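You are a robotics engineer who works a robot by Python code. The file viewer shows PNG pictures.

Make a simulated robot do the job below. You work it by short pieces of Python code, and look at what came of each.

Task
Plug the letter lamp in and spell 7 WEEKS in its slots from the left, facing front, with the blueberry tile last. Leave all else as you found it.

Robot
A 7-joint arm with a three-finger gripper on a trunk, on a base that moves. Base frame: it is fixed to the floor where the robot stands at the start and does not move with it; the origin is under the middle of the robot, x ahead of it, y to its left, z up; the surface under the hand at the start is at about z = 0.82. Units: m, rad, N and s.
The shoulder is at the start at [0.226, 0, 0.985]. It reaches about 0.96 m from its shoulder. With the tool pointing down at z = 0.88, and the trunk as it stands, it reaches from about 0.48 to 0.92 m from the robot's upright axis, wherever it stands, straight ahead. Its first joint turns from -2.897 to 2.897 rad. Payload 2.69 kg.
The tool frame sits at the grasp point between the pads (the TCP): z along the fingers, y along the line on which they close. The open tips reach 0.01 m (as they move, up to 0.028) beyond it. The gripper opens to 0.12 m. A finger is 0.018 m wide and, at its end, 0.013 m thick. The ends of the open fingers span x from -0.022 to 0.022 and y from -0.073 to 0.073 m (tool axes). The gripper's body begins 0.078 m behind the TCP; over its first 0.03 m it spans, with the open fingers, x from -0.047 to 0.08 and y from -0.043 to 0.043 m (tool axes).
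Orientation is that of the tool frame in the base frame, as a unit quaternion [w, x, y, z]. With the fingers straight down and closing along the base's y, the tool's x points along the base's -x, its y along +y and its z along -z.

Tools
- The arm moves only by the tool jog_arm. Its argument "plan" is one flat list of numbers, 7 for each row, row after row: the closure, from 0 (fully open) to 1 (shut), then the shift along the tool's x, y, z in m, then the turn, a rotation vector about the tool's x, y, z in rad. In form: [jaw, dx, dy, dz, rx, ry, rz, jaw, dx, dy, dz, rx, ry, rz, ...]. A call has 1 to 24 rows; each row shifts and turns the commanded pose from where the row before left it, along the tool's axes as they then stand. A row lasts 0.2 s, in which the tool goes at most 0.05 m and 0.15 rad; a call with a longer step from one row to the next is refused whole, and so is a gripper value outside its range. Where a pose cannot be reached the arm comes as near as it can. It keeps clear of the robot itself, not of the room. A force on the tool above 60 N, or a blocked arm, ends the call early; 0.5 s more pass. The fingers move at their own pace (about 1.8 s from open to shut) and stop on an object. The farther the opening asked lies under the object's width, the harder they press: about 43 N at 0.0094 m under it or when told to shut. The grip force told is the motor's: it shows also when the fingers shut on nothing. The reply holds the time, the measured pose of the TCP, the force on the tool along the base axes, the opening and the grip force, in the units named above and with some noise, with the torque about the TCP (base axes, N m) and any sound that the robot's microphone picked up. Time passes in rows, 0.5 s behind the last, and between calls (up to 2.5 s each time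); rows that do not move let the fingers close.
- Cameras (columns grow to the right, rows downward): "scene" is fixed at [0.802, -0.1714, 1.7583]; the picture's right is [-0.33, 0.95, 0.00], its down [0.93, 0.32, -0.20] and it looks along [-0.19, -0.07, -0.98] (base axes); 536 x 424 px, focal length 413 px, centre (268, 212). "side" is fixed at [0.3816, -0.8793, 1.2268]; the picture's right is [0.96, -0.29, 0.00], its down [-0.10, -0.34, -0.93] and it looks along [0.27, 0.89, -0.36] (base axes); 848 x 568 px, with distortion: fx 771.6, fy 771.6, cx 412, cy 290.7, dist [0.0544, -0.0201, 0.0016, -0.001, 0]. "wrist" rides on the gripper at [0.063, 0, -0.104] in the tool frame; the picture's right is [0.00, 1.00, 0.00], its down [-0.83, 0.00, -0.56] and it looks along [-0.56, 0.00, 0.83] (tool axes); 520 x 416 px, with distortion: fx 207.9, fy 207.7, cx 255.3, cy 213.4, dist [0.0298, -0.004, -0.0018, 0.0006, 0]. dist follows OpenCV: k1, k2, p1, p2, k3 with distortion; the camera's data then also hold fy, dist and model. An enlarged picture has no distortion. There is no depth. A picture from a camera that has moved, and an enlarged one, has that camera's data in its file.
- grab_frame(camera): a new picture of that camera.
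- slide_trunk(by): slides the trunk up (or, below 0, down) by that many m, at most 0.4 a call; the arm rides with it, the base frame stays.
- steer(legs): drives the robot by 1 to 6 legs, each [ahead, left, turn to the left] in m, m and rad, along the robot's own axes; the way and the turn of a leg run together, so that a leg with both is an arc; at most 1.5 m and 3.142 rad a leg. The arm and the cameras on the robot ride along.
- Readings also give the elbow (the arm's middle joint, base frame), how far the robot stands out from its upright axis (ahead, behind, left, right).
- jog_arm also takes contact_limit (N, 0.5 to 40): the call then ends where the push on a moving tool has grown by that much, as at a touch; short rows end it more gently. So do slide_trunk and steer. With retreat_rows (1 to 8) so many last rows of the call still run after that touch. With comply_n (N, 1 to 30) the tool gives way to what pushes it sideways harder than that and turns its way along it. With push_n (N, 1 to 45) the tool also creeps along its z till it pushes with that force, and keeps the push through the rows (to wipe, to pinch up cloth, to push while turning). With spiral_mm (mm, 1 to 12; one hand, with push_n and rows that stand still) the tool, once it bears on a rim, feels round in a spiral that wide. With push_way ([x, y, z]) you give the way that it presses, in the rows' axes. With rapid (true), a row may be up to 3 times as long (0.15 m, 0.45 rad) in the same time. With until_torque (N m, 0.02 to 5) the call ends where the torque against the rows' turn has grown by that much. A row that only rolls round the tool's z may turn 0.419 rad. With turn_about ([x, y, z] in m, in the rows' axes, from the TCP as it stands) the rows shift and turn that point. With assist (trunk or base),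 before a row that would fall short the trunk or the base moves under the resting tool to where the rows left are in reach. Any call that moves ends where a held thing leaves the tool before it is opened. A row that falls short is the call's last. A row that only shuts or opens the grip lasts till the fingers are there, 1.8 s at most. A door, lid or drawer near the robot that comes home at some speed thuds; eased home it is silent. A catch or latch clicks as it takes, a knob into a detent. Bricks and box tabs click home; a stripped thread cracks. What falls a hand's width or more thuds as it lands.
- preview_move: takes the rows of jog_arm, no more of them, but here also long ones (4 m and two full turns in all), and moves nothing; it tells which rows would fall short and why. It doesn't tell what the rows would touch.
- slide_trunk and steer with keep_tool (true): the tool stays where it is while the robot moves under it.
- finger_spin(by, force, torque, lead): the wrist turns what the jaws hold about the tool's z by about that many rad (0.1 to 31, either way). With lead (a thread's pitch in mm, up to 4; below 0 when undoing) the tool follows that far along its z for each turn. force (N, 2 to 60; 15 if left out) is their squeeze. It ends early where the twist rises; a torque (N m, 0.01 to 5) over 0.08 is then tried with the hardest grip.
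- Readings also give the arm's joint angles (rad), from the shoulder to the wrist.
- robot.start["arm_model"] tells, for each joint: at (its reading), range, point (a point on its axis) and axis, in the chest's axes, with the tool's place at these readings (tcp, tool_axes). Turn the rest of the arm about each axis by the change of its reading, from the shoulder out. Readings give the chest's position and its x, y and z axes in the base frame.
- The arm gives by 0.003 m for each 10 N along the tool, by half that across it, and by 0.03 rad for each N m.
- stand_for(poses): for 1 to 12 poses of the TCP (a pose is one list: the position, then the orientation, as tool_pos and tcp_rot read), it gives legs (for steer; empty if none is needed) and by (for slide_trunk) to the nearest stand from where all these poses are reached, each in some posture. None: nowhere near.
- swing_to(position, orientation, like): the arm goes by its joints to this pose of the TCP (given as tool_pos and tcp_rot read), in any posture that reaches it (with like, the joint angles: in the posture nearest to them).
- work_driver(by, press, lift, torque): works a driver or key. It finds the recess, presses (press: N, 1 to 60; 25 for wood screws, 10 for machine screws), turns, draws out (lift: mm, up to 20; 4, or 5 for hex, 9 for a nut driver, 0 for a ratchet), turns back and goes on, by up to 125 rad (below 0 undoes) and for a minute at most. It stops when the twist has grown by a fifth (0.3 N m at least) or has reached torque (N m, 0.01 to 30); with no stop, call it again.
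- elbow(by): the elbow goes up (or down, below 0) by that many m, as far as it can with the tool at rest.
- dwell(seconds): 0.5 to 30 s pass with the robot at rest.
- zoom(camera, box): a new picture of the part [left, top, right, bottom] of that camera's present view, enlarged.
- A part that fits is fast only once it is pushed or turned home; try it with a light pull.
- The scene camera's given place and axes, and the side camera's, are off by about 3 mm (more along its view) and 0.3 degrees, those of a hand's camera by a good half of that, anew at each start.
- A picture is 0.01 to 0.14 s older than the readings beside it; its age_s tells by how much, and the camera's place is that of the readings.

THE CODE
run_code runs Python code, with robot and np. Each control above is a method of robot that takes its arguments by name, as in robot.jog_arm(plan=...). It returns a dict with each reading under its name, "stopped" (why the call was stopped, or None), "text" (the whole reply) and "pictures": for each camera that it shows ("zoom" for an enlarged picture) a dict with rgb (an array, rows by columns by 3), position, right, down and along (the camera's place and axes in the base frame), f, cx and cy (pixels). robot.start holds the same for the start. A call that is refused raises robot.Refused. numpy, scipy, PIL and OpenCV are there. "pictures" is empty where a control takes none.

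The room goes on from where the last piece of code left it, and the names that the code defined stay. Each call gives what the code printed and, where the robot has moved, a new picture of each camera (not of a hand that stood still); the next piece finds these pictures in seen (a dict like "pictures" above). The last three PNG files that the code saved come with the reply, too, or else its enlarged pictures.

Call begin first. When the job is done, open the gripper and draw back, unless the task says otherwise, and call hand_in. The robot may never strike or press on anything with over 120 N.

Request:
begin()

```text
The code runs in /workdir/runs/start0.
time: 0.0
tool_pos: [0.4476, -0.3693, 0.9762]
tcp_rot: [0.0, 0.0, 1.0, 0.0]
wrist_force: [-0.4, 0.5, -0.5]
ft_torque: [-0.02, -0.01, 0.01]
grip_width: 0.1199
grasp_force: 0.0
joint angles: [0.079, 1.775, 1.115, 1.862, 1.225, 1.932, 1.089]
elbow: [0.5718, -0.0585, 1.0727]
trunk travel left (down, up): [-0.562, 0.051]
robot x, y, heading: [-0.0016, 0.0008, 0.003]
stands out: [0.641, 0.306, 0.306, 0.451]
chest position: [0.1262, 0.0001, 0.9843]
chest axes: [[1.0, 0.0, 0.0], [0.0, 1.0, 0.0], [0.0, 0.0, 1.0]]
at 0 s; pictures: scene, wrist, side
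```

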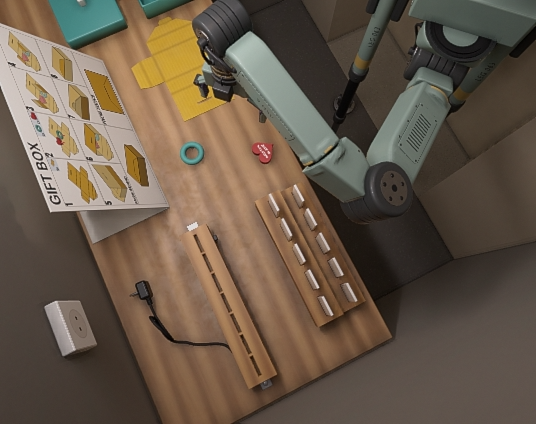

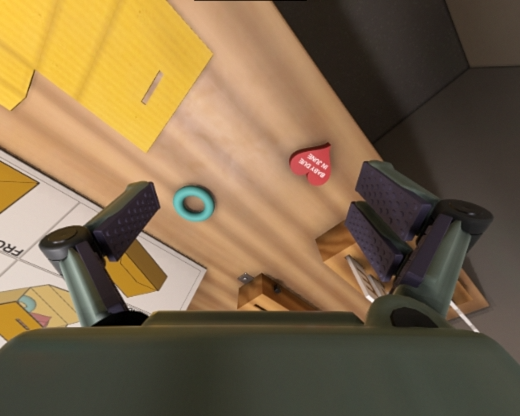

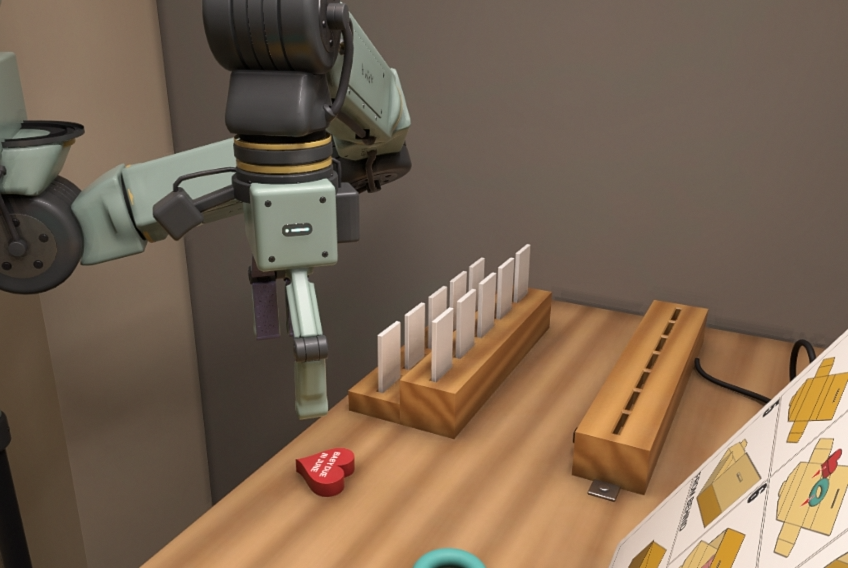

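```python
import json
print(robot.start.keys())
print(robot.start['arm_model'])
print(robot.start['text'])
for k,v in robot.start['pictures'].items():
    print(k,{a:b for a,b in v.items() if a!='rgb'})
r=robot.zoom(camera='scene',box=[30,260,190,400])
r=robot.zoom(camera='scene',box=[160,200,310,410])
r=robot.zoom(camera='scene',box=[235,170,385,340])
```

```text
dict_keys(['stopped', 'text', 'time', 'tool_pos', 'tcp_rot', 'wrist_force', 'ft_torque', 'grip_width', 'grasp_force', 'joint angles', 'elbow', 'trunk travel left (down, up)', 'robot x, y, heading', 'stands out', 'chest position', 'chest axes', 'pictures', 'arm_model'])
{'at': [0.07871, 1.77448, 1.11614, 1.86227, 1.2247, 1.9319, 1.08961], 'range': [[-2.86234, 2.86234], [-1.15192, 2.16421], [-2.56563, 2.56563], [0.03491, 2.56563], [-2.86234, 2.86234], [-2.00713, 2.00713], [-3.00197, 3.00197]], 'point': [[0.1, 0.0, 0.1], [0.1, 0.0, 0.0], [0.2054, -0.0083, 0.0218], [0.4459, -0.059, 0.088], [0.4273, -0.1662, 0.1399], [0.3213, -0.3691, 0.2266], [0.3213, -0.3691, 0.1566]], 'axis': [[0.0, 0.0, -1.0], [-0.0785, -0.9969, 0.0], [0.9763, -0.0769, 0.2023], [0.1466, -0.4521, -0.8798], [-0.433, -0.829, 0.3538], [0.8864, -0.463, 0.0], [-0.0002, -0.0005, -1.0]], 'slides': [False, False, False, False, False, False, False], 'tcp': [0.3213, -0.3692, -0.0088], 'tool_axes': [[-1.0, 0.0001, 0.0002], [0.0001, 1.0, -0.0005], [-0.0002, -0.0005, -1.0]]}
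time: 0.0
tool_pos: [0.4476, -0.3693, 0.9762]
tcp_rot: [0.0, 0.0, 1.0, 0.0]
wrist_force: [-0.4, 0.5, -0.5]
ft_torque: [-0.02, -0.01, 0.01]
grip_width: 0.1199
grasp_force: 0.0
joint angles: [0.079, 1.775, 1.115, 1.862, 1.225, 1.932, 1.089]
elbow: [0.5718, -0.0585, 1.0727]
trunk travel left (down, up): [-0.562, 0.051]
robot x, y, heading: [-0.0016, 0.0008, 0.003]
stands out: [0.641, 0.306, 0.306, 0.451]
chest position: [0.1262, 0.0001, 0.9843]
chest axes: [[1.0, 0.0, 0.0], [0.0, 1.0, 0.0], [0.0, 0.0, 1.0]]
scene {'position': array([ 0.802 , -0.1714,  1.7583]), 'right': array([-0.3261,  0.9453,  0.    ]), 'down': array([ 0.9253,  0.3192, -0.2047]), 'along': array([-0.1935, -0.0667, -0.9788]), 'f': 413.3, 'cx': 268.0, 'cy': 212.0, 'age_s': 0.1}
wrist {'position': array([ 0.3845, -0.3696,  1.0799]), 'right': array([-0.0035,  1.    , -0.0012]), 'down': array([0.8308, 0.0037, 0.5565]), 'along': array([ 0.5565,  0.001 , -0.8309]), 'f': 207.9, 'cx': 255.3, 'cy': 213.4, 'fy': 207.7, 'dist': array([ 0.0298, -0.004 , -0.0018,  0.0006,  0.    ]), 'model': 'radial', 'age_s': 0.046}
side {'position': array([ 0.3816, -0.8793,  1.2268]), 'right': array([ 0.9575, -0.2883,  0.    ]), 'down': array([-0.1033, -0.3429, -0.9337]), 'along': array([ 0.2692,  0.894 , -0.3581]), 'f': 771.6, 'cx': 412.0, 'cy': 290.7, 'fy': 771.6, 'dist': array([ 0.0544, -0.0201,  0.0016, -0.001 ,  0.    ]), 'model': 'radial', 'age_s': 0.083}
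at 0 s; pictures: 002_zoom.png, 003_zoom.png, 004_zoom.png
```

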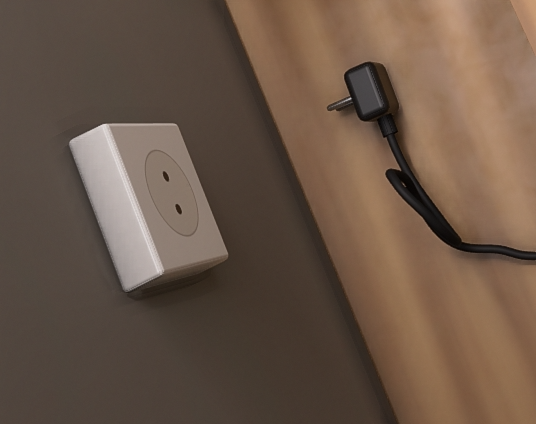

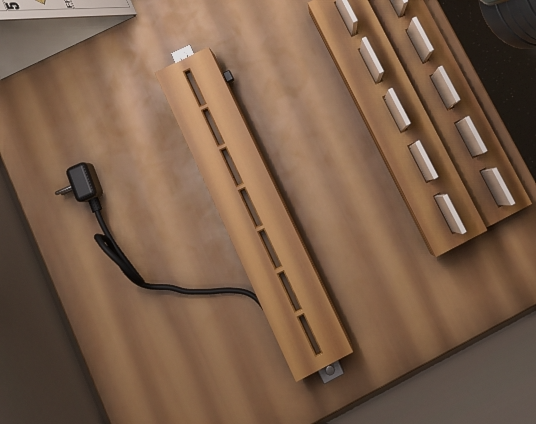

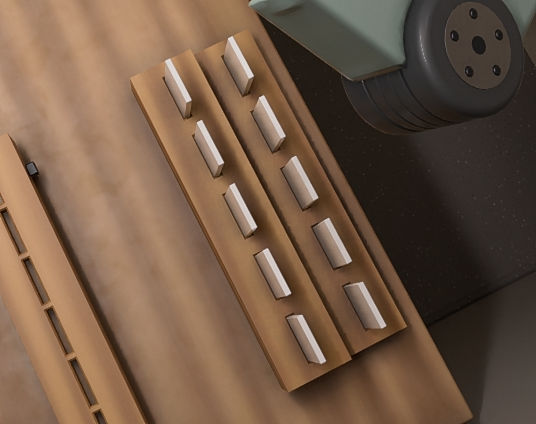

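```python
import cv2
from scipy.spatial.transform import Rotation as Rot
from PIL import Image
np.set_printoptions(precision=4,suppress=True)
def ray(c,u,v):
    fx=c['f'];fy=c.get('fy',fx)
    if 'dist' in c and c['dist'] is not None:
        K=np.array([[fx,0,c['cx']],[0,fy,c['cy']],[0,0,1.]])
        x,y=cv2.undistortPoints(np.array([[[u,v]]],float),K,np.array(c['dist'],float))[0,0]
    else:
        x,y=(u-c['cx'])/fx,(v-c['cy'])/fy
    d=np.array(c['along'])+x*np.array(c['right'])+y*np.array(c['down'])
    return np.array(c['position']),d/np.linalg.norm(d)
def onz(c,u,v,z):
    p,d=ray(c,u,v);return p+d*(z-p[2])/d[2]
def onplane(c,u,v,p0,n):
    p,d=ray(c,u,v);return p+d*np.dot(np.array(p0)-p,n)/np.dot(d,n)
def tri(*obs):
    A=np.zeros((3,3));b=np.zeros(3);L=[]
    for c,u,v in obs:
        p,d=ray(c,u,v);M=np.eye(3)-np.outer(d,d);A+=M;b+=M@p;L.append((M,p))
    x=np.linalg.solve(A,b)
    return x,[round(float(np.linalg.norm(M@(x-p))),4) for M,p in L]
def proj(c,P):
    q=np.array(P)-c['position']
    x=q@c['right']/(q@c['along']);y=q@c['down']/(q@c['along'])
    if 'dist' in c and c['dist'] is not None:
        k1,k2,p1,p2,k3=c['dist'];r2=x*x+y*y;s=1+k1*r2+k2*r2*r2+k3*r2**3
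        x,y=x*s+2*p1*x*y+p2*(r2+2*x*x),y*s+p1*(r2+2*y*y)+2*p2*x*y
    return np.array([c['cx']+c['f']*x,c['cy']+c.get('fy',c['f'])*y])
S0=robot.start['pictures']
sc=S0['scene'];sd=S0['side']
z1=robot.zoom(camera='side',box=[330,220,570,450])['pictures']['zoom']
z2=robot.zoom(camera='side',box=[550,280,848,520])['pictures']['zoom']
print({a:b for a,b in z1.items() if a!='rgb'})
print('lamp corner',tri((sc,186,234),(sd,651,450)))
print('lamp corner',tri((sc,204,223),(sd,576,432)))
print('lamp corner',tri((sc,250,389),(sd,708,309)))
print('lamp corner',tri((sc,277,376),(sd,654,300)))
print('heart',tri((sc,263,153),(sd,327,465)))
print('table',onz(sc,392,338,.82),onz(sc,288,140,.82),onz(sc,162,423,.82),onz(sc,95,250,.82))
print('plug',onz(sc,144,290,.835))
```

```text
{'position': array([ 0.3816, -0.8793,  1.2268]), 'right': array([ 0.9575, -0.2883,  0.    ]), 'down': array([-0.1033, -0.3429, -0.9337]), 'along': array([ 0.2692,  0.894 , -0.3581]), 'f': 1922.5, 'cx': 329.4, 'cy': 176.1, 'age_s': 0.083}
lamp corner (array([ 0.7352, -0.3896,  0.8631]), [0.0063, 0.0063])
lamp corner (array([ 0.6926, -0.3554,  0.8668]), [0.0025, 0.0025])
lamp corner (array([ 0.9813, -0.146 ,  0.8676]), [0.0022, 0.0022])
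lamp corner (array([ 0.9384, -0.1013,  0.867 ]), [0.0043, 0.0043])
heart (array([ 0.4835, -0.291 ,  0.8308]), [0.0043, 0.0043])
table [0.7937 0.1118 0.82  ] [ 0.4334 -0.2476  0.82  ] [ 1.116 -0.298  0.82 ] [ 0.8284 -0.5787  0.82  ]
plug [ 0.8737 -0.4346  0.835 ]
at 0 s; pictures: 005_zoom.png, 006_zoom.png
```

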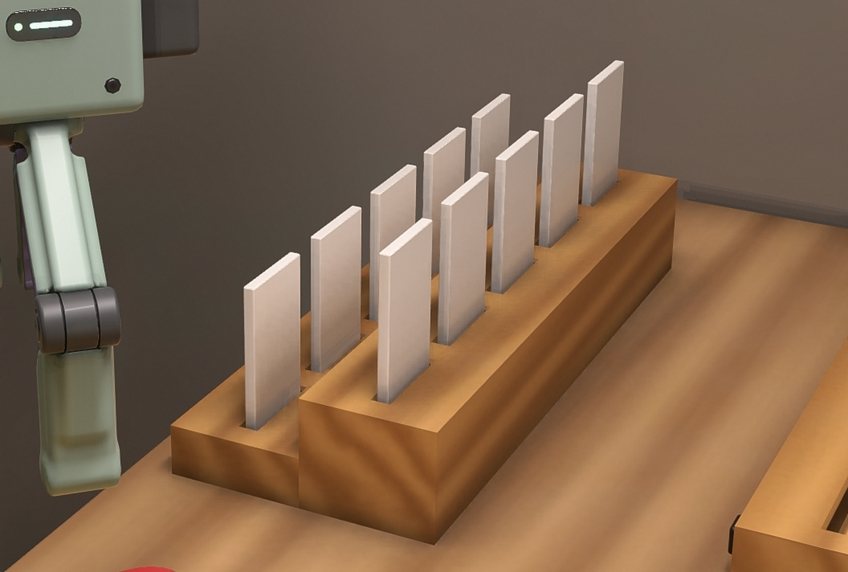

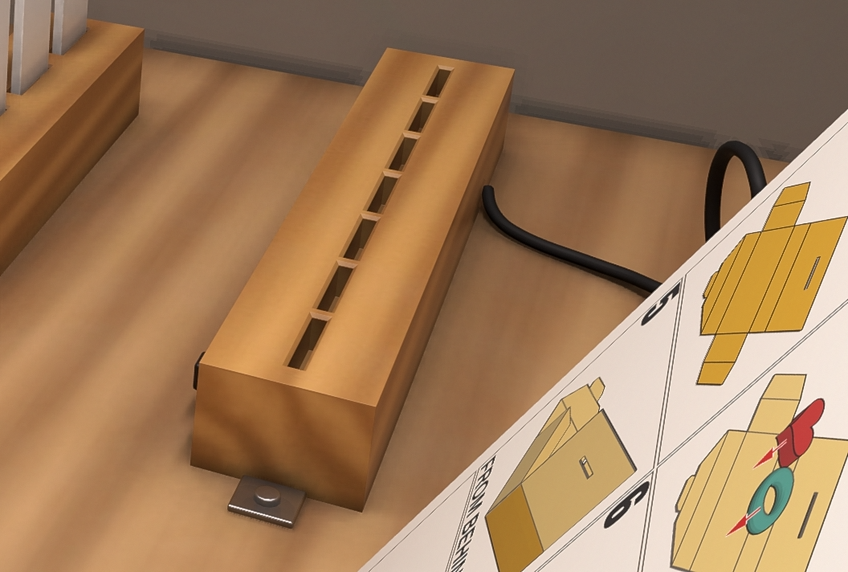

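```python
s2=np.sqrt(.5)
Lx=np.array([s2,s2,0]);Dx=np.array([s2,-s2,0]);Zx=np.array([0,0,1.])
def W(l,d,z): return l*Lx+d*Dx+z*Zx
def T(p): p=np.array(p);return np.array([p@Lx,p@Dx,p[2]])
def q2R(q): return Rot.from_quat([q[1],q[2],q[3],q[0]]).as_matrix()
def R2q(R): q=Rot.from_matrix(R).as_quat();return [q[3],q[0],q[1],q[2]]
def mkR(x,z):
    z=np.array(z,float);z/=np.linalg.norm(z);x=np.array(x,float);x=x-z*(x@z);x/=np.linalg.norm(x)
    return np.c_[x,np.cross(z,x),z]
class St: pass
st=St();st.r=robot.start;st.jaw=0.
def upd(r,show=True):
    if 'tool_pos' in r: st.r=r
    if show: rep(r)
    return r
def cur(): return np.array(st.r['tool_pos']),q2R(st.r['tcp_rot'])
def rep(r):
    R=q2R(r['tcp_rot'])
    print('t',r['time'],'LDZ',T(r['tool_pos']),'x',T(R[:,0]).round(3),'z',T(R[:,2]).round(3),'F',T(r['wrist_force']).round(1),'w',r['grip_width'],'gf',r['grasp_force'],'elb',T(r['elbow']).round(3),'q',r['joint angles'],'STOP:'+str(r['stopped']) if r['stopped'] else '')
    for ln in r['text'].split('\n'):
        if not any(ln.startswith(k) for k in ['time','tool_pos','tcp_rot','wrist_force','ft_torque','grip_width','grasp_force','joint angles','elbow','trunk travel','robot x','stands out','chest']) and ln.strip(): print('   >',ln)
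def rows(p0,R0,p1,R1,jaw,step=.04,rstep=.12,n=None):
    rv=Rot.from_matrix(R0.T@R1).as_rotvec();d=p1-p0
    if n is None: n=max(1,int(np.ceil(max(np.linalg.norm(d)/step,np.linalg.norm(rv)/rstep))))
    out=[];R=R0.copy();dR=Rot.from_rotvec(rv/n).as_matrix()
    for i in range(n):
        out.append([jaw,*(R.T@d/n),*(rv/n)]);R=R@dR
    return out
def flat(rs): return [float(x) for r in rs for x in r]
def go(p=None,R=None,jaw=None,step=.04,rstep=.12,hold=0,show=True,**kw):
    p0,R0=cur()
    p=p0 if p is None else np.array(p);R=R0 if R is None else R
    if jaw is not None: st.jaw=jaw
    rs=rows(p0,R0,p,R,st.jaw,step,rstep)+[[st.jaw,0,0,0,0,0,0]]*hold
    while rs:
        r=upd(robot.jog_arm(plan=flat(rs[:24]),**kw),False);rs=rs[24:]
        if r['stopped']: break
    if show or r['stopped']: rep(r)
    return r
def prev(*wps):
    p0,R0=cur();rs=[]
    for p,R in wps:
        rs+=rows(p0,R0,np.array(p),R,st.jaw,n=3);p0,R0=np.array(p),R
    print(robot.preview_move(plan=flat(rs))['text'])
Rview=mkR(-Dx,-Zx)
p0,R0=cur();print(T(p0))
for nm,(u,v,z) in dict(sock=(78,325,1.0),card=(50,210,1.0),cardfoot=(168,208,.82),cardback=(93,242,.82),plug=(144,290,.84)).items(): print(nm,T(onz(sc,u,v,z)))
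prev((p0+[0,0,.07],R0),(W(.38,.42,1.04),Rview))
```

```text
[0.0554 0.5776 0.9762]
sock [0.3399 1.0113 1.    ]
card [0.1208 0.9849 1.    ]
cardfoot [0.1592 0.8071 0.82  ]
cardback [0.1574 0.9925 0.82  ]
plug [0.3112 0.9238 0.84  ]
every row is in reach
at 0 s; pictures: scene, wrist, side
```

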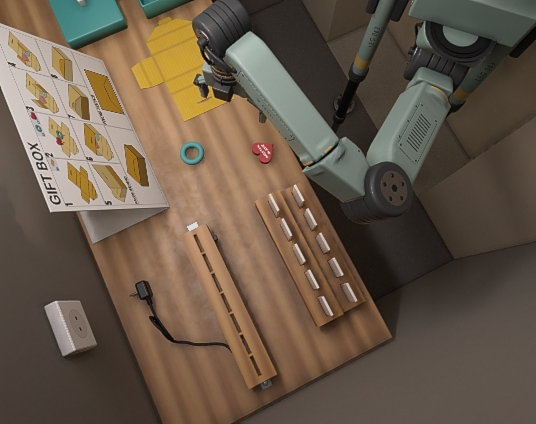

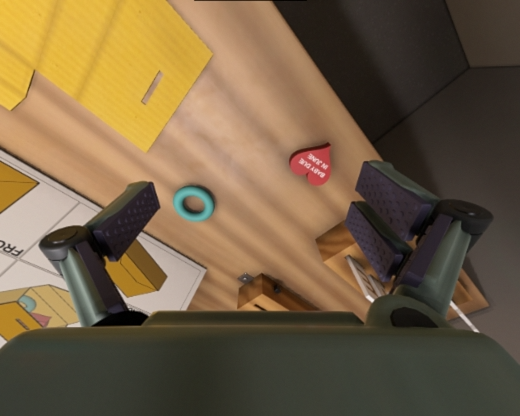

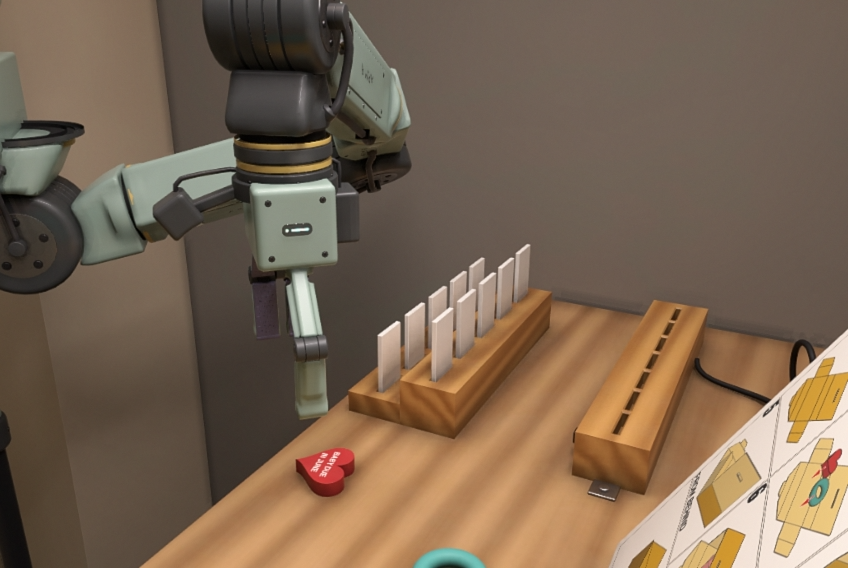

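```python
go(p0+[0,0,.07])
upd(robot.elbow(by=0.1))
go(W(.38,.42,1.04),Rview)
```

```text
t 0.9 LDZ [0.0561 0.5782 1.0473] x [-0.706 -0.709  0.   ] z [ 0.  0. -1.] F [ 0.6 -0.1  0.6] w 0.1199 gf 0.1 elb [0.348 0.427 1.139] q [0.065, 1.967, 1.103, 1.721, 1.075, 1.932, 1.168] 
   > joints allow a turn about the tool's z of: [1.745, -4.189]
t 1.7 LDZ [0.0559 0.5779 1.0469] x [-0.707 -0.707 -0.002] z [ 0.001  0.001 -1.   ] F [ 1.1 -0.6  0. ] w 0.1199 gf 0.0 elb [0.351 0.389 1.195] q [-0.023, 2.154, 1.234, 1.721, 0.934, 1.763, 1.279] 
   > out of reach, approached as far as the arm can: row 1
t 4.5 LDZ [0.3796 0.419  1.0393] x [ 0. -1.  0.] z [ 0.  0. -1.] F [ 0.4 -0.1 -0.4] w 0.1199 gf 0.1 elb [0.491 0.109 1.123] q [-1.025, 1.906, 0.937, 2.009, 0.958, 1.946, 2.712] 
   > joints allow a turn about the tool's z of: [0.349, -1.047]
at 4 s; pictures: scene, wrist, side
```

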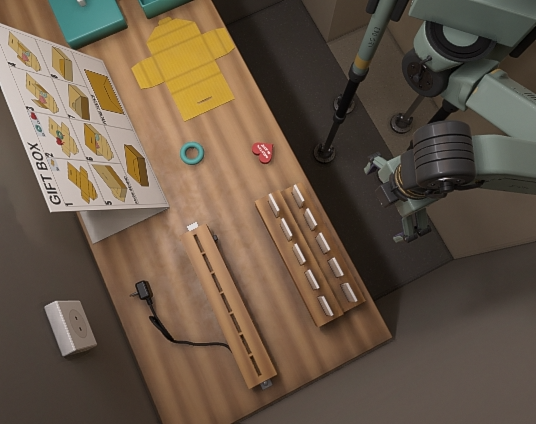

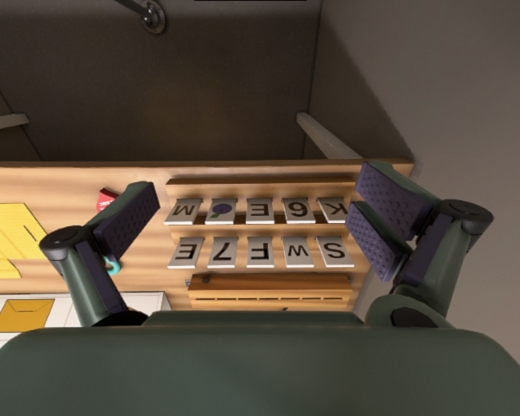

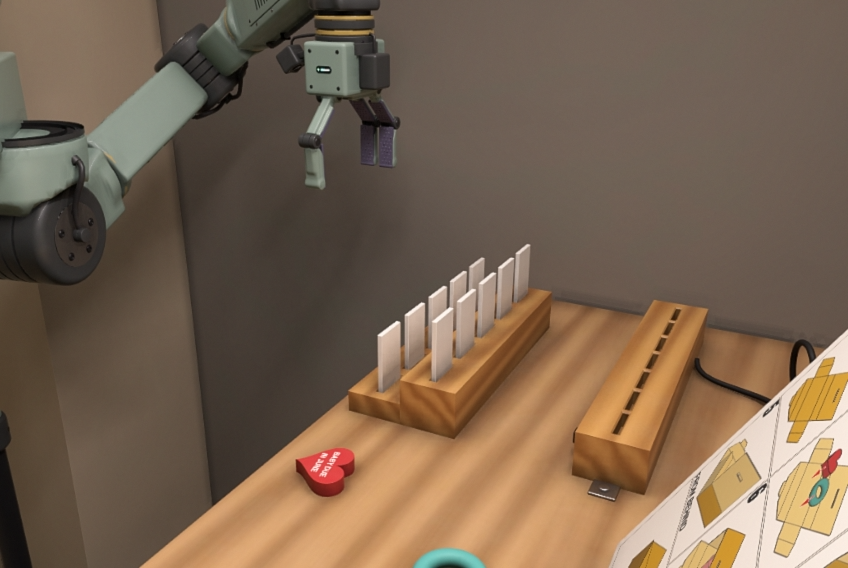

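```python
def zoom(cam,box,rot=False,name=None):
    z=robot.zoom(camera=cam,box=[int(b) for b in box])['pictures']['zoom']
    if name:
        im=z['rgb'][::-1,::-1] if rot else z['rgb']
        Image.fromarray(np.ascontiguousarray(im)).save(name)
    return z
V1=dict(seen)
za=zoom('wrist',[160,170,270,290],True,'a.png')
zb=zoom('wrist',[250,170,360,290],True,'b.png')
zc=zoom('wrist',[160,170,360,330],True,'c.png')
```

```text
at 4 s; pictures: a.png, b.png, c.png
```

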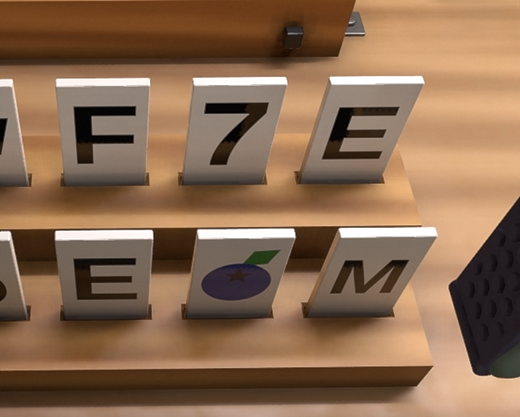

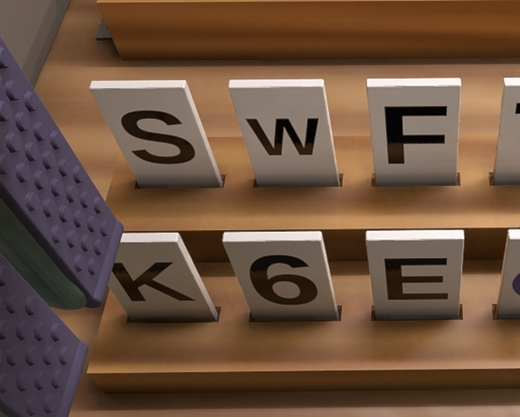

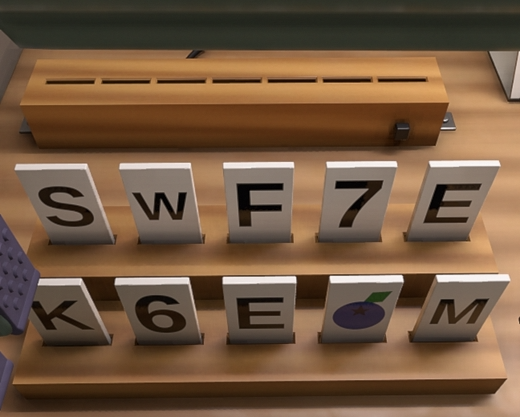

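```python
for nm,(u,v,z) in dict(foot1=(325,153,0),foot2=(400,122,0),wallc=(455,260,0),wall2=(536,245,0),wall3=(400,285,0),tc=(392,338,.82),tl=(240,423,.82),tb=(162,423,.82),tf=(215,0,.82)).items(): print(nm,onz(sc,u,v,z),T(onz(sc,u,v,z)))
wv=V1['wrist']
print(T(onz(wv,153,17,0)),T(onz(wv,300,117,0)),T(onz(wv,320,15,0)),T(onz(wv,25,120,0)))
z=zoom('scene',[290,0,536,300])
```

```text
foot1 [ 0.1158 -0.1379  0.    ] [-0.0156  0.1794  0.    ]
foot2 [-0.1374  0.1405  0.    ] [ 0.0021 -0.1965  0.    ]
wallc [0.3923 0.5267 0.    ] [ 0.6499 -0.095   0.    ]
wall2 [0.217  0.8388 0.    ] [ 0.7466 -0.4397  0.    ]
wall3 [0.5695 0.3337 0.    ] [0.6387 0.1667 0.    ]
tc [0.7937 0.1118 0.82  ] [0.6402 0.4822 0.82  ]
tl [ 1.0627 -0.1435  0.82  ] [0.65   0.8529 0.82  ]
tb [ 1.116 -0.298  0.82 ] [0.5784 0.9999 0.82  ]
tf [ 0.1295 -0.549   0.82  ] [-0.2967  0.4798  0.82  ]
[-0.0291  0.1804  0.    ] [0.6039 0.5375 0.    ] [0.6355 0.1718 0.    ] [-0.7646  0.5667  0.    ]
at 4 s; pictures: 016_zoom.png
```

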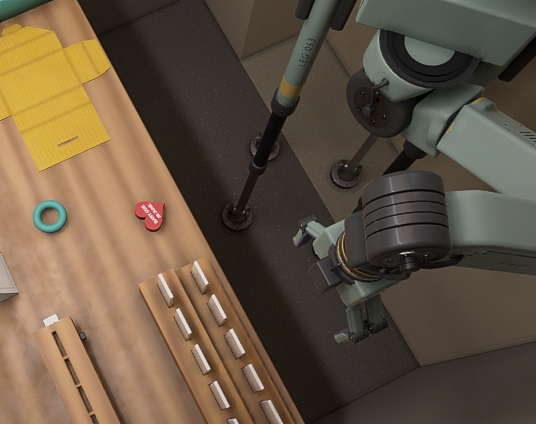

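```python
Rt=mkR(-Lx,-Zx)
go(W(.30,.60,1.08),Rt)
r=upd(robot.slide_trunk(by=0.04,keep_tool=True))
r=upd(robot.steer(legs=[[0,0,-np.pi/4]],keep_tool=True))
print(r['robot x, y, heading'],r['stands out'],r['trunk travel left (down, up)'])
```

```text
t 7.7 LDZ [0.2992 0.5997 1.0803] x [-1.     0.003  0.006] z [-0.006 -0.    -1.   ] F [-0.5 -0.1  1.4] w 0.1199 gf 0.1 elb [0.433 0.293 1.177] q [-0.443, 2.107, 1.203, 1.531, 1.012, 1.904, 1.063] 
   > joints allow a turn about the tool's z of: [1.92, -4.014]
t 8.9 LDZ [0.2985 0.6001 1.0799] x [-1.     0.003  0.004] z [-0.004  0.    -1.   ] F [ 0.6  0.4 -1.1] w 0.1199 gf 0.1 elb [0.444 0.289 1.2  ] q [-0.466, 2.054, 1.23, 1.625, 1.047, 1.843, 1.037] 
t 15.7 LDZ [0.3055 0.5974 1.0807] x [-1.     0.005  0.003] z [-0.003  0.001 -1.   ] F [0.4 0.4 0.5] w 0.1199 gf 0.0 elb [0.338 0.279 1.149] q [-1.504, 1.88, 1.105, 1.566, 1.229, 2.014, 1.36] 
[0.0004, 0.0012, -0.775] [0.682, 0.306, 0.401, 0.306] [-0.603, 0.011]
at 16 s; pictures: scene, wrist, side
```

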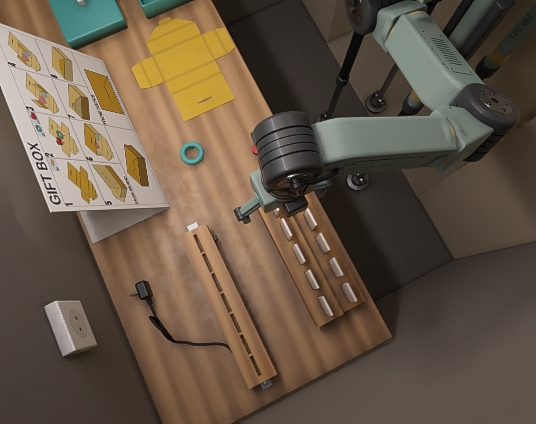

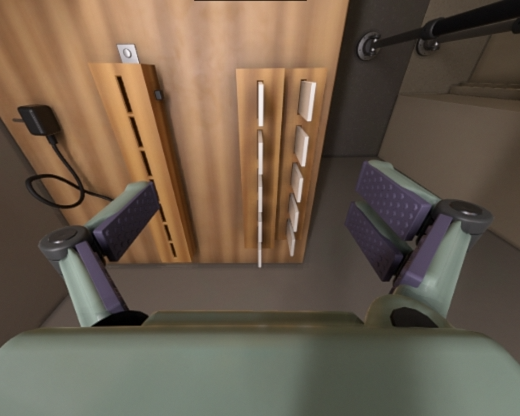

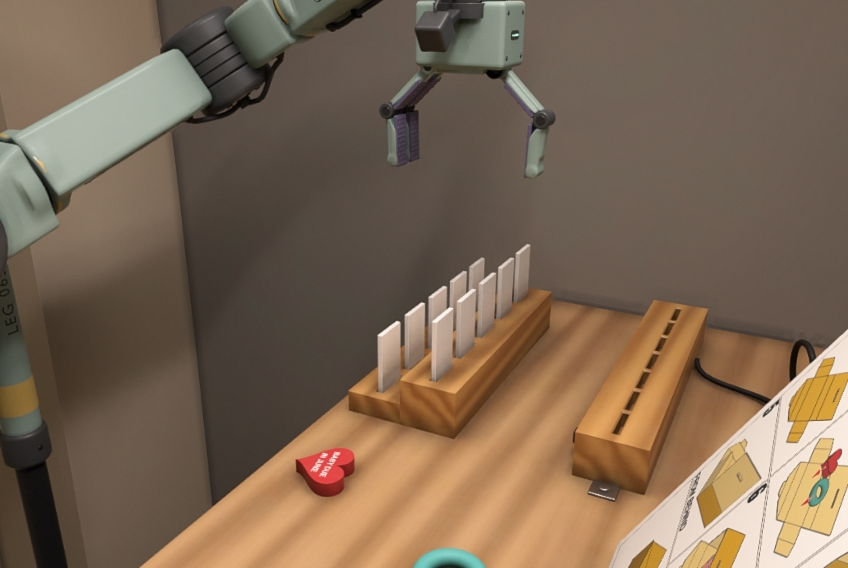

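```python
V2=dict(seen)
z2a=zoom('wrist',[215,60,345,280])
z2b=zoom('wrist',[80,35,210,275])
r=upd(robot.steer(legs=[[0.12,0.12,0]]))
print(r['robot x, y, heading'],r['stands out'],r['trunk travel left (down, up)'],T(r['chest position']))
go(W(.36,.84,1.03),Rt)
```

```text
t 20.6 LDZ [0.3762 0.6669 1.0807] x [-1.     0.005  0.003] z [-0.003  0.001 -1.   ] F [0.1 0.2 0.5] w 0.1199 gf 0.1 elb [0.41  0.345 1.15 ] q [-1.503, 1.88, 1.105, 1.566, 1.229, 2.014, 1.36] STOP:stopped in leg 1: the robot was blocked (the scanner: something stands in the base's way); the commanded pose is now the measured one
   > stops so far: 1
   > stopped in leg 1: the robot was blocked (the scanner: something stands in the base's way); the commanded pose is now the measured one
[0.0991, 0.002, -0.774] [0.682, 0.306, 0.401, 0.306] [-0.603, 0.011] [0.0708 0.1945 1.0252]
t 22.1 LDZ [0.3608 0.8398 1.0303] x [-1.     0.009  0.004] z [-0.004 -0.002 -1.   ] F [-0.4 -0.4 -0.3] w 0.1199 gf 0.0 elb [0.346 0.496 1.147] q [-1.025, 1.895, 1.393, 1.031, 1.368, 1.888, 1.503] 
   > joints allow a turn about the tool's z of: [1.396, -4.538]
   > stops so far: 1
at 22 s; pictures: scene, wrist, side, 021_zoom.png, 022_zoom.png
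```

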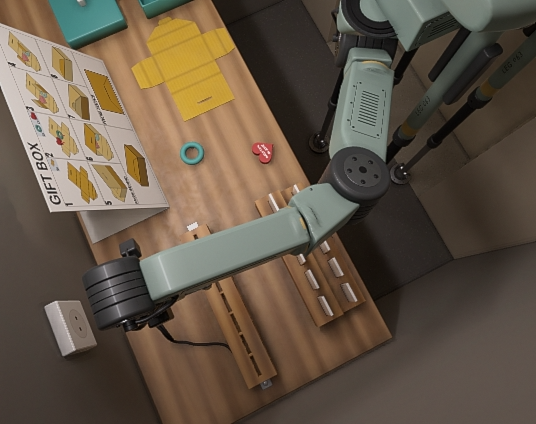

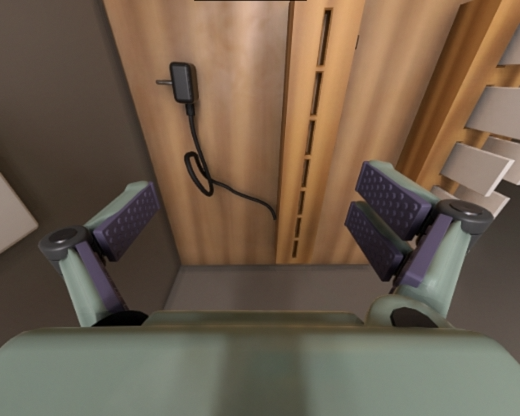

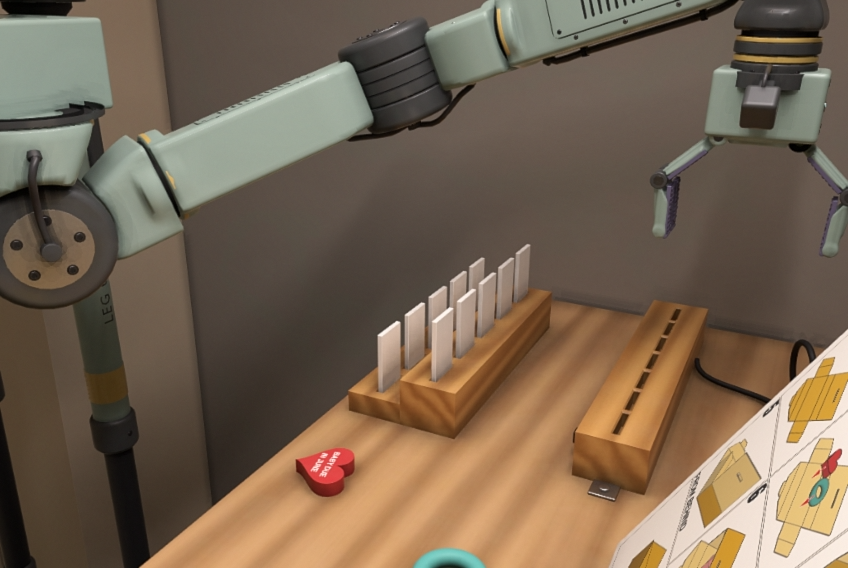

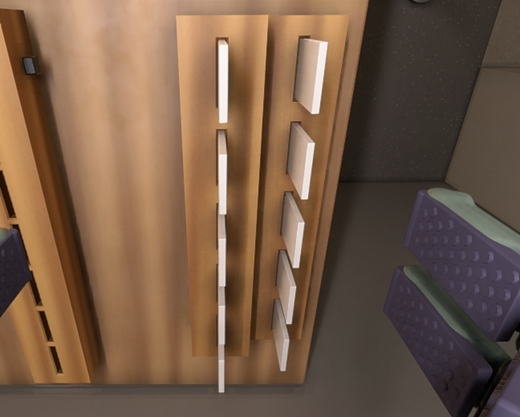

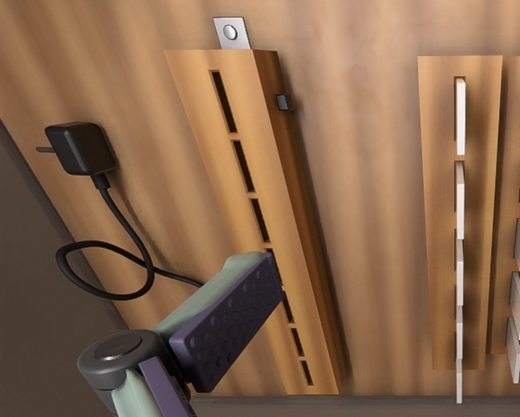

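```python
V3=dict(seen)
z3a=zoom('wrist',[135,45,225,125])
z3b=zoom('wrist',[260,0,370,140])
z3c=zoom('wrist',[240,130,370,270])
```

```text
at 22 s; pictures: 026_zoom.png, 027_zoom.png, 028_zoom.png
```

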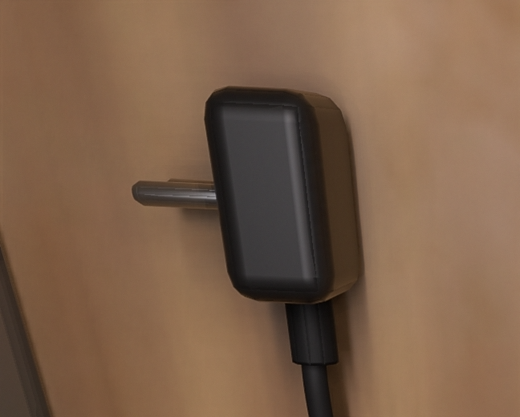

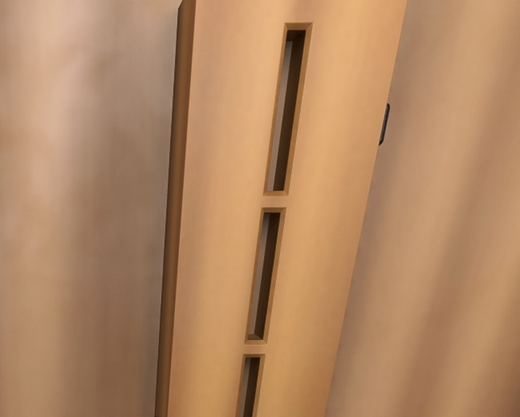

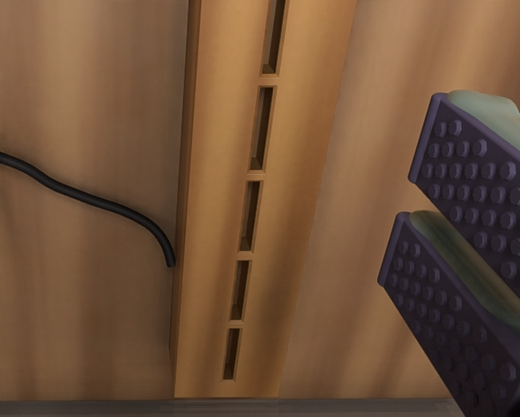

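```python
r=upd(robot.steer(legs=[[-0.002,0.11,0]],keep_tool=True))
print(r['robot x, y, heading'],r['stands out'],r['trunk travel left (down, up)'],T(r['chest position']))
def Rg(th):
    th=np.radians(th);return mkR(np.sin(th)*Dx+np.cos(th)*Zx,np.cos(th)*Dx-np.sin(th)*Zx)
def Ri(th):
    th=np.radians(th);return mkR(np.sin(th)*Dx+np.cos(th)*Lx,np.cos(th)*Dx-np.sin(th)*Lx)
print(T(Rg(55)[:,1]),T(Ri(55)[:,1]))
prev((W(.33,.82,1.03),Rg(55)),(W(.33,.86,1.0),Rg(5)))
prev((W(.33,.82,1.03),Rg(55)),(W(.31,.90,.86),Rg(55)),(W(.34,.90,1.0),Rg(55)),(W(.36,.92,1.0),Ri(55)),(W(.36,.99,1.0),Ri(55)))
```

```text
t 23.9 LDZ [0.3612 0.84   1.0303] x [-1.     0.005  0.003] z [-0.003  0.001 -1.   ] F [-0.1  0.8  0.1] w 0.1199 gf 0.0 elb [0.347 0.499 1.148] q [-1.028, 1.895, 1.391, 1.038, 1.37, 1.883, 1.503] STOP:stopped in leg 1: the robot was blocked (the scanner: something stands in the base's way); the commanded pose is now the measured one
   > stops so far: 2
   > stopped in leg 1: the robot was blocked (the scanner: something stands in the base's way); the commanded pose is now the measured one
[0.0991, 0.002, -0.774] [0.855, 0.306, 0.353, 0.306] [-0.603, 0.01] [0.0721 0.1945 1.0267]
[-1. -0.  0.] [0. 0. 1.]
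every row is in reach
would fall short: row 15 (row 15: the arm is stretched; short by 0.018 m and 0.0 rad; no clear posture reaches the last pose from here; it does with the base 0.1 m ahead and 0.0 to the left; it does with the tool turned by [0.367, -0.07, 0.367] rad about the base axes; with assist the robot looks for a place from which the rows are in reach)
at 24 s; pictures: scene, wrist, side
```

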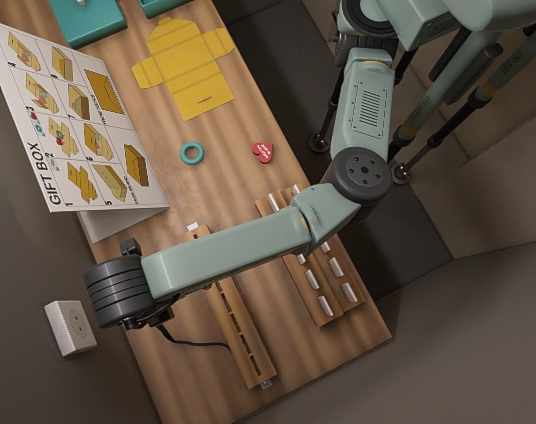

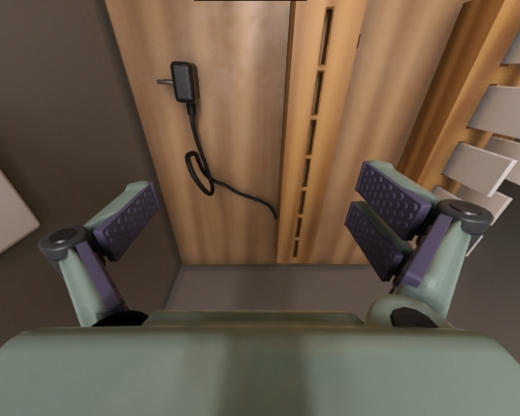

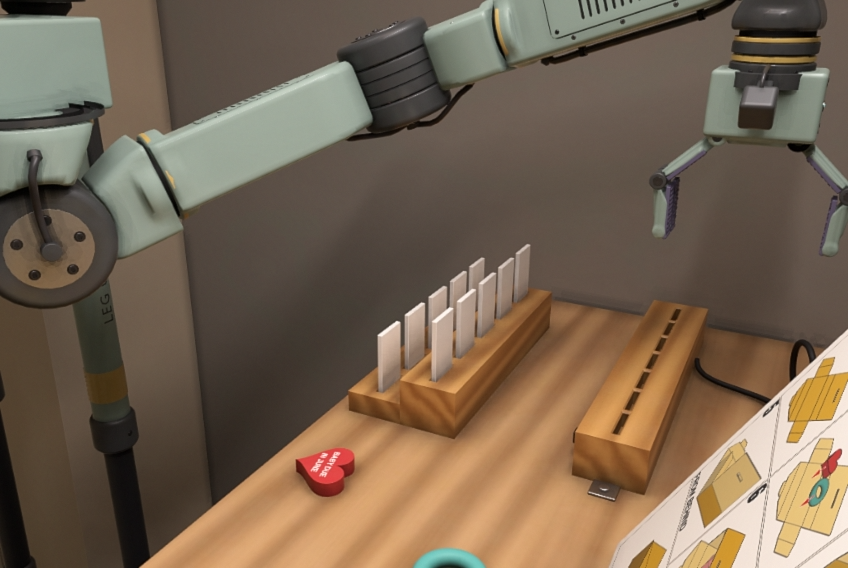

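```python
z=zoom('scene',[330,80,536,330])
Image.fromarray(cv2.resize(np.clip(255*(seen['scene']['rgb']/255.)**.55,0,255).astype(np.uint8),None,fx=2,fy=2,interpolation=cv2.INTER_CUBIC)).save('a.png')
Image.fromarray(cv2.resize(np.clip(255*(V2['wrist']['rgb']/255.)**.55,0,255).astype(np.uint8),None,fx=2,fy=2,interpolation=cv2.INTER_CUBIC)).save('b.png')
ps=[[*W(.36,.99,1.0),*R2q(Ri(55))],[*W(.31,.90,.86),*R2q(Rg(55))]]
try: print(robot.stand_for(poses=[[float(x) for x in p] for p in ps])['text'])
except Exception as e: print(e)
```

```text
legs: [[0.15, 0.075, 0.0]]
by: 0.0
at 24 s; pictures: scene, wrist, side, a.png, b.png
```

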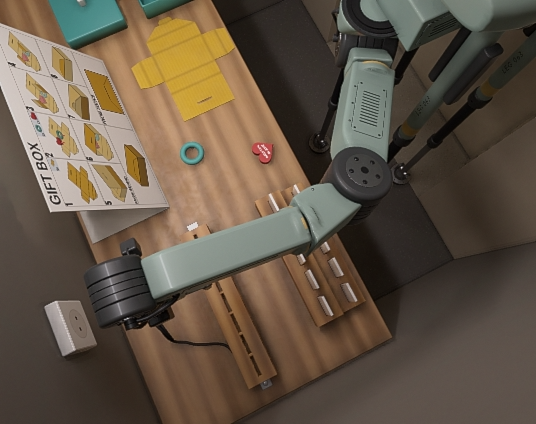

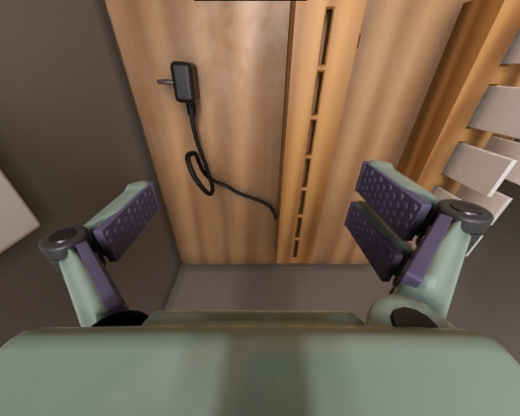

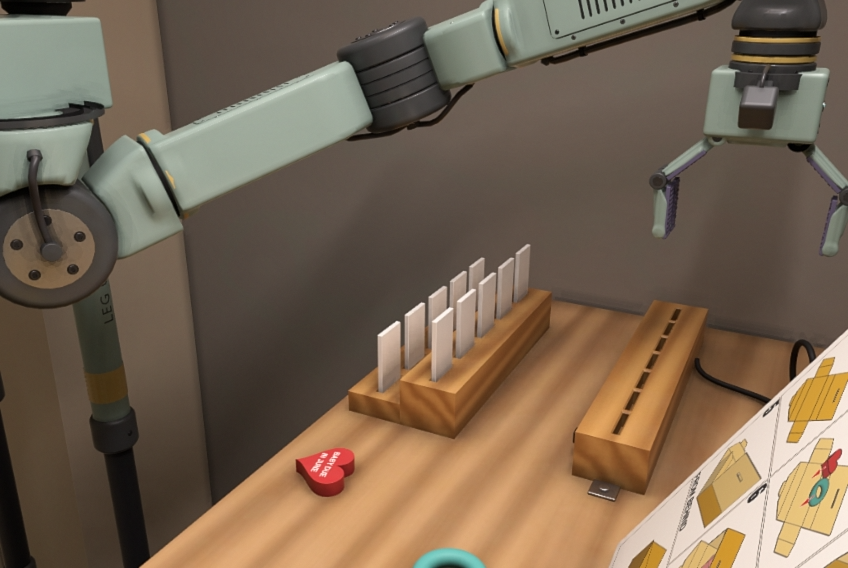

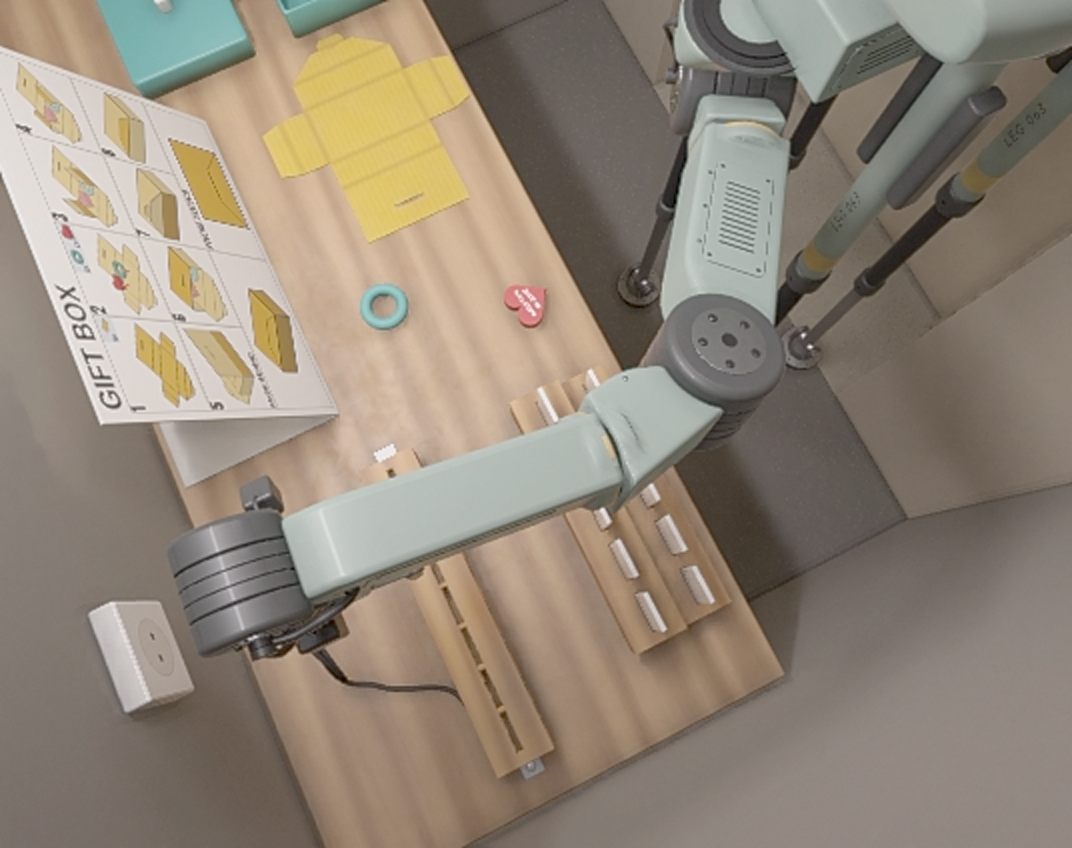

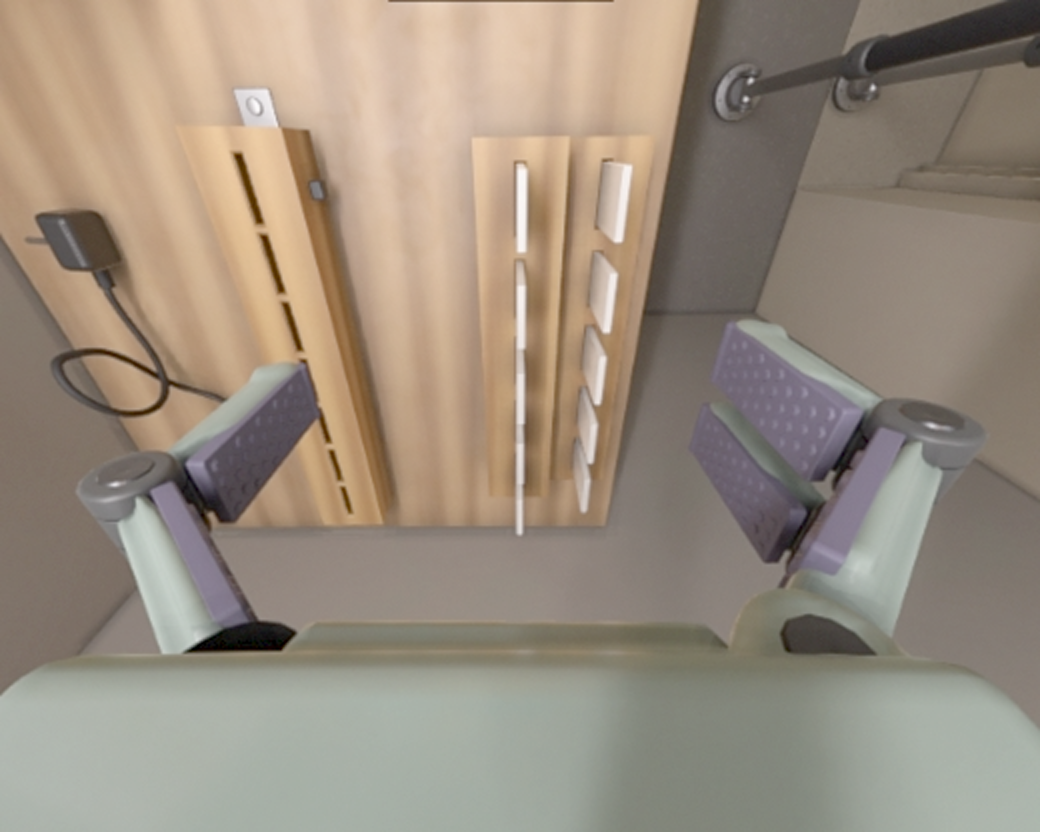

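```python
r=upd(robot.steer(legs=[[0.085,-0.012,0]],keep_tool=True))
print(r['robot x, y, heading'],r['stands out'],r['trunk travel left (down, up)'],T(r['chest position']))
prev((W(.33,.82,1.03),Rg(55)),(W(.31,.90,.86),Rg(55)),(W(.34,.90,1.0),Rg(55)),(W(.36,.92,1.0),Ri(55)),(W(.36,.99,1.0),Ri(55)))
```

```text
t 26.6 LDZ [0.3602 0.8385 1.0293] x [-1.     0.005  0.003] z [-0.003  0.001 -1.   ] F [-0.2 -0.6 -0.1] w 0.1199 gf 0.0 elb [0.383 0.498 1.143] q [-1.307, 1.881, 1.299, 1.391, 1.299, 1.881, 1.401] 
   > stops so far: 2
[0.1478, -0.0679, -0.782] [0.77, 0.306, 0.387, 0.306] [-0.603, 0.01] [0.0605 0.2793 1.0255]
every row is in reach
at 27 s; pictures: scene, wrist, side
```

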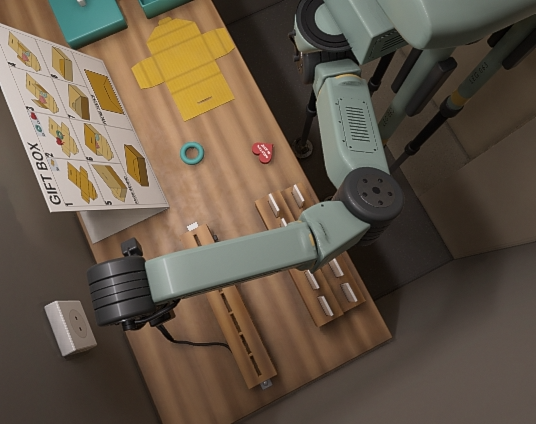

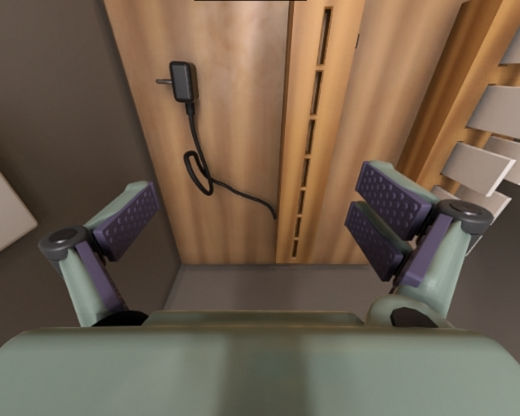

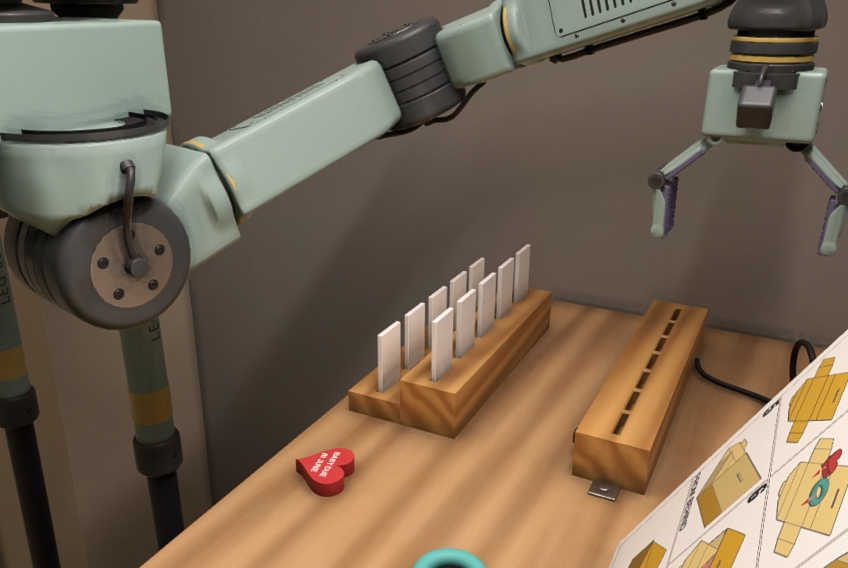

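```python
go(W(.33,.86,1.03),Rg(55))
go(W(.33,.90,1.02),Rg(20),hold=2)
```

```text
t 29.8 LDZ [0.3308 0.8607 1.032 ] x [0.001 0.82  0.572] z [ 0.005  0.572 -0.82 ] F [0.2 0.6 0.6] w 0.1199 gf 0.0 elb [0.408 0.389 1.128] q [-1.637, 1.819, 1.225, 1.885, 1.421, 1.232, -0.34] 
   > joints allow a turn about the tool's z of: [3.316, -2.094]
   > stops so far: 2
t 31.5 LDZ [0.3294 0.9004 1.0179] x [0.001 0.338 0.941] z [-0.004  0.941 -0.338] F [-0.6 -0.4 -0.2] w 0.1199 gf 0.3 elb [0.419 0.341 0.996] q [-1.758, 1.464, 1.309, 2.138, 2.053, 0.719, -0.548] 
   > mean force: [-0.03, -0.12, 0.03]
   > joints allow a turn about the tool's z of: [1.745, -2.967]
   > stops so far: 2
at 32 s; pictures: scene, wrist, side
```

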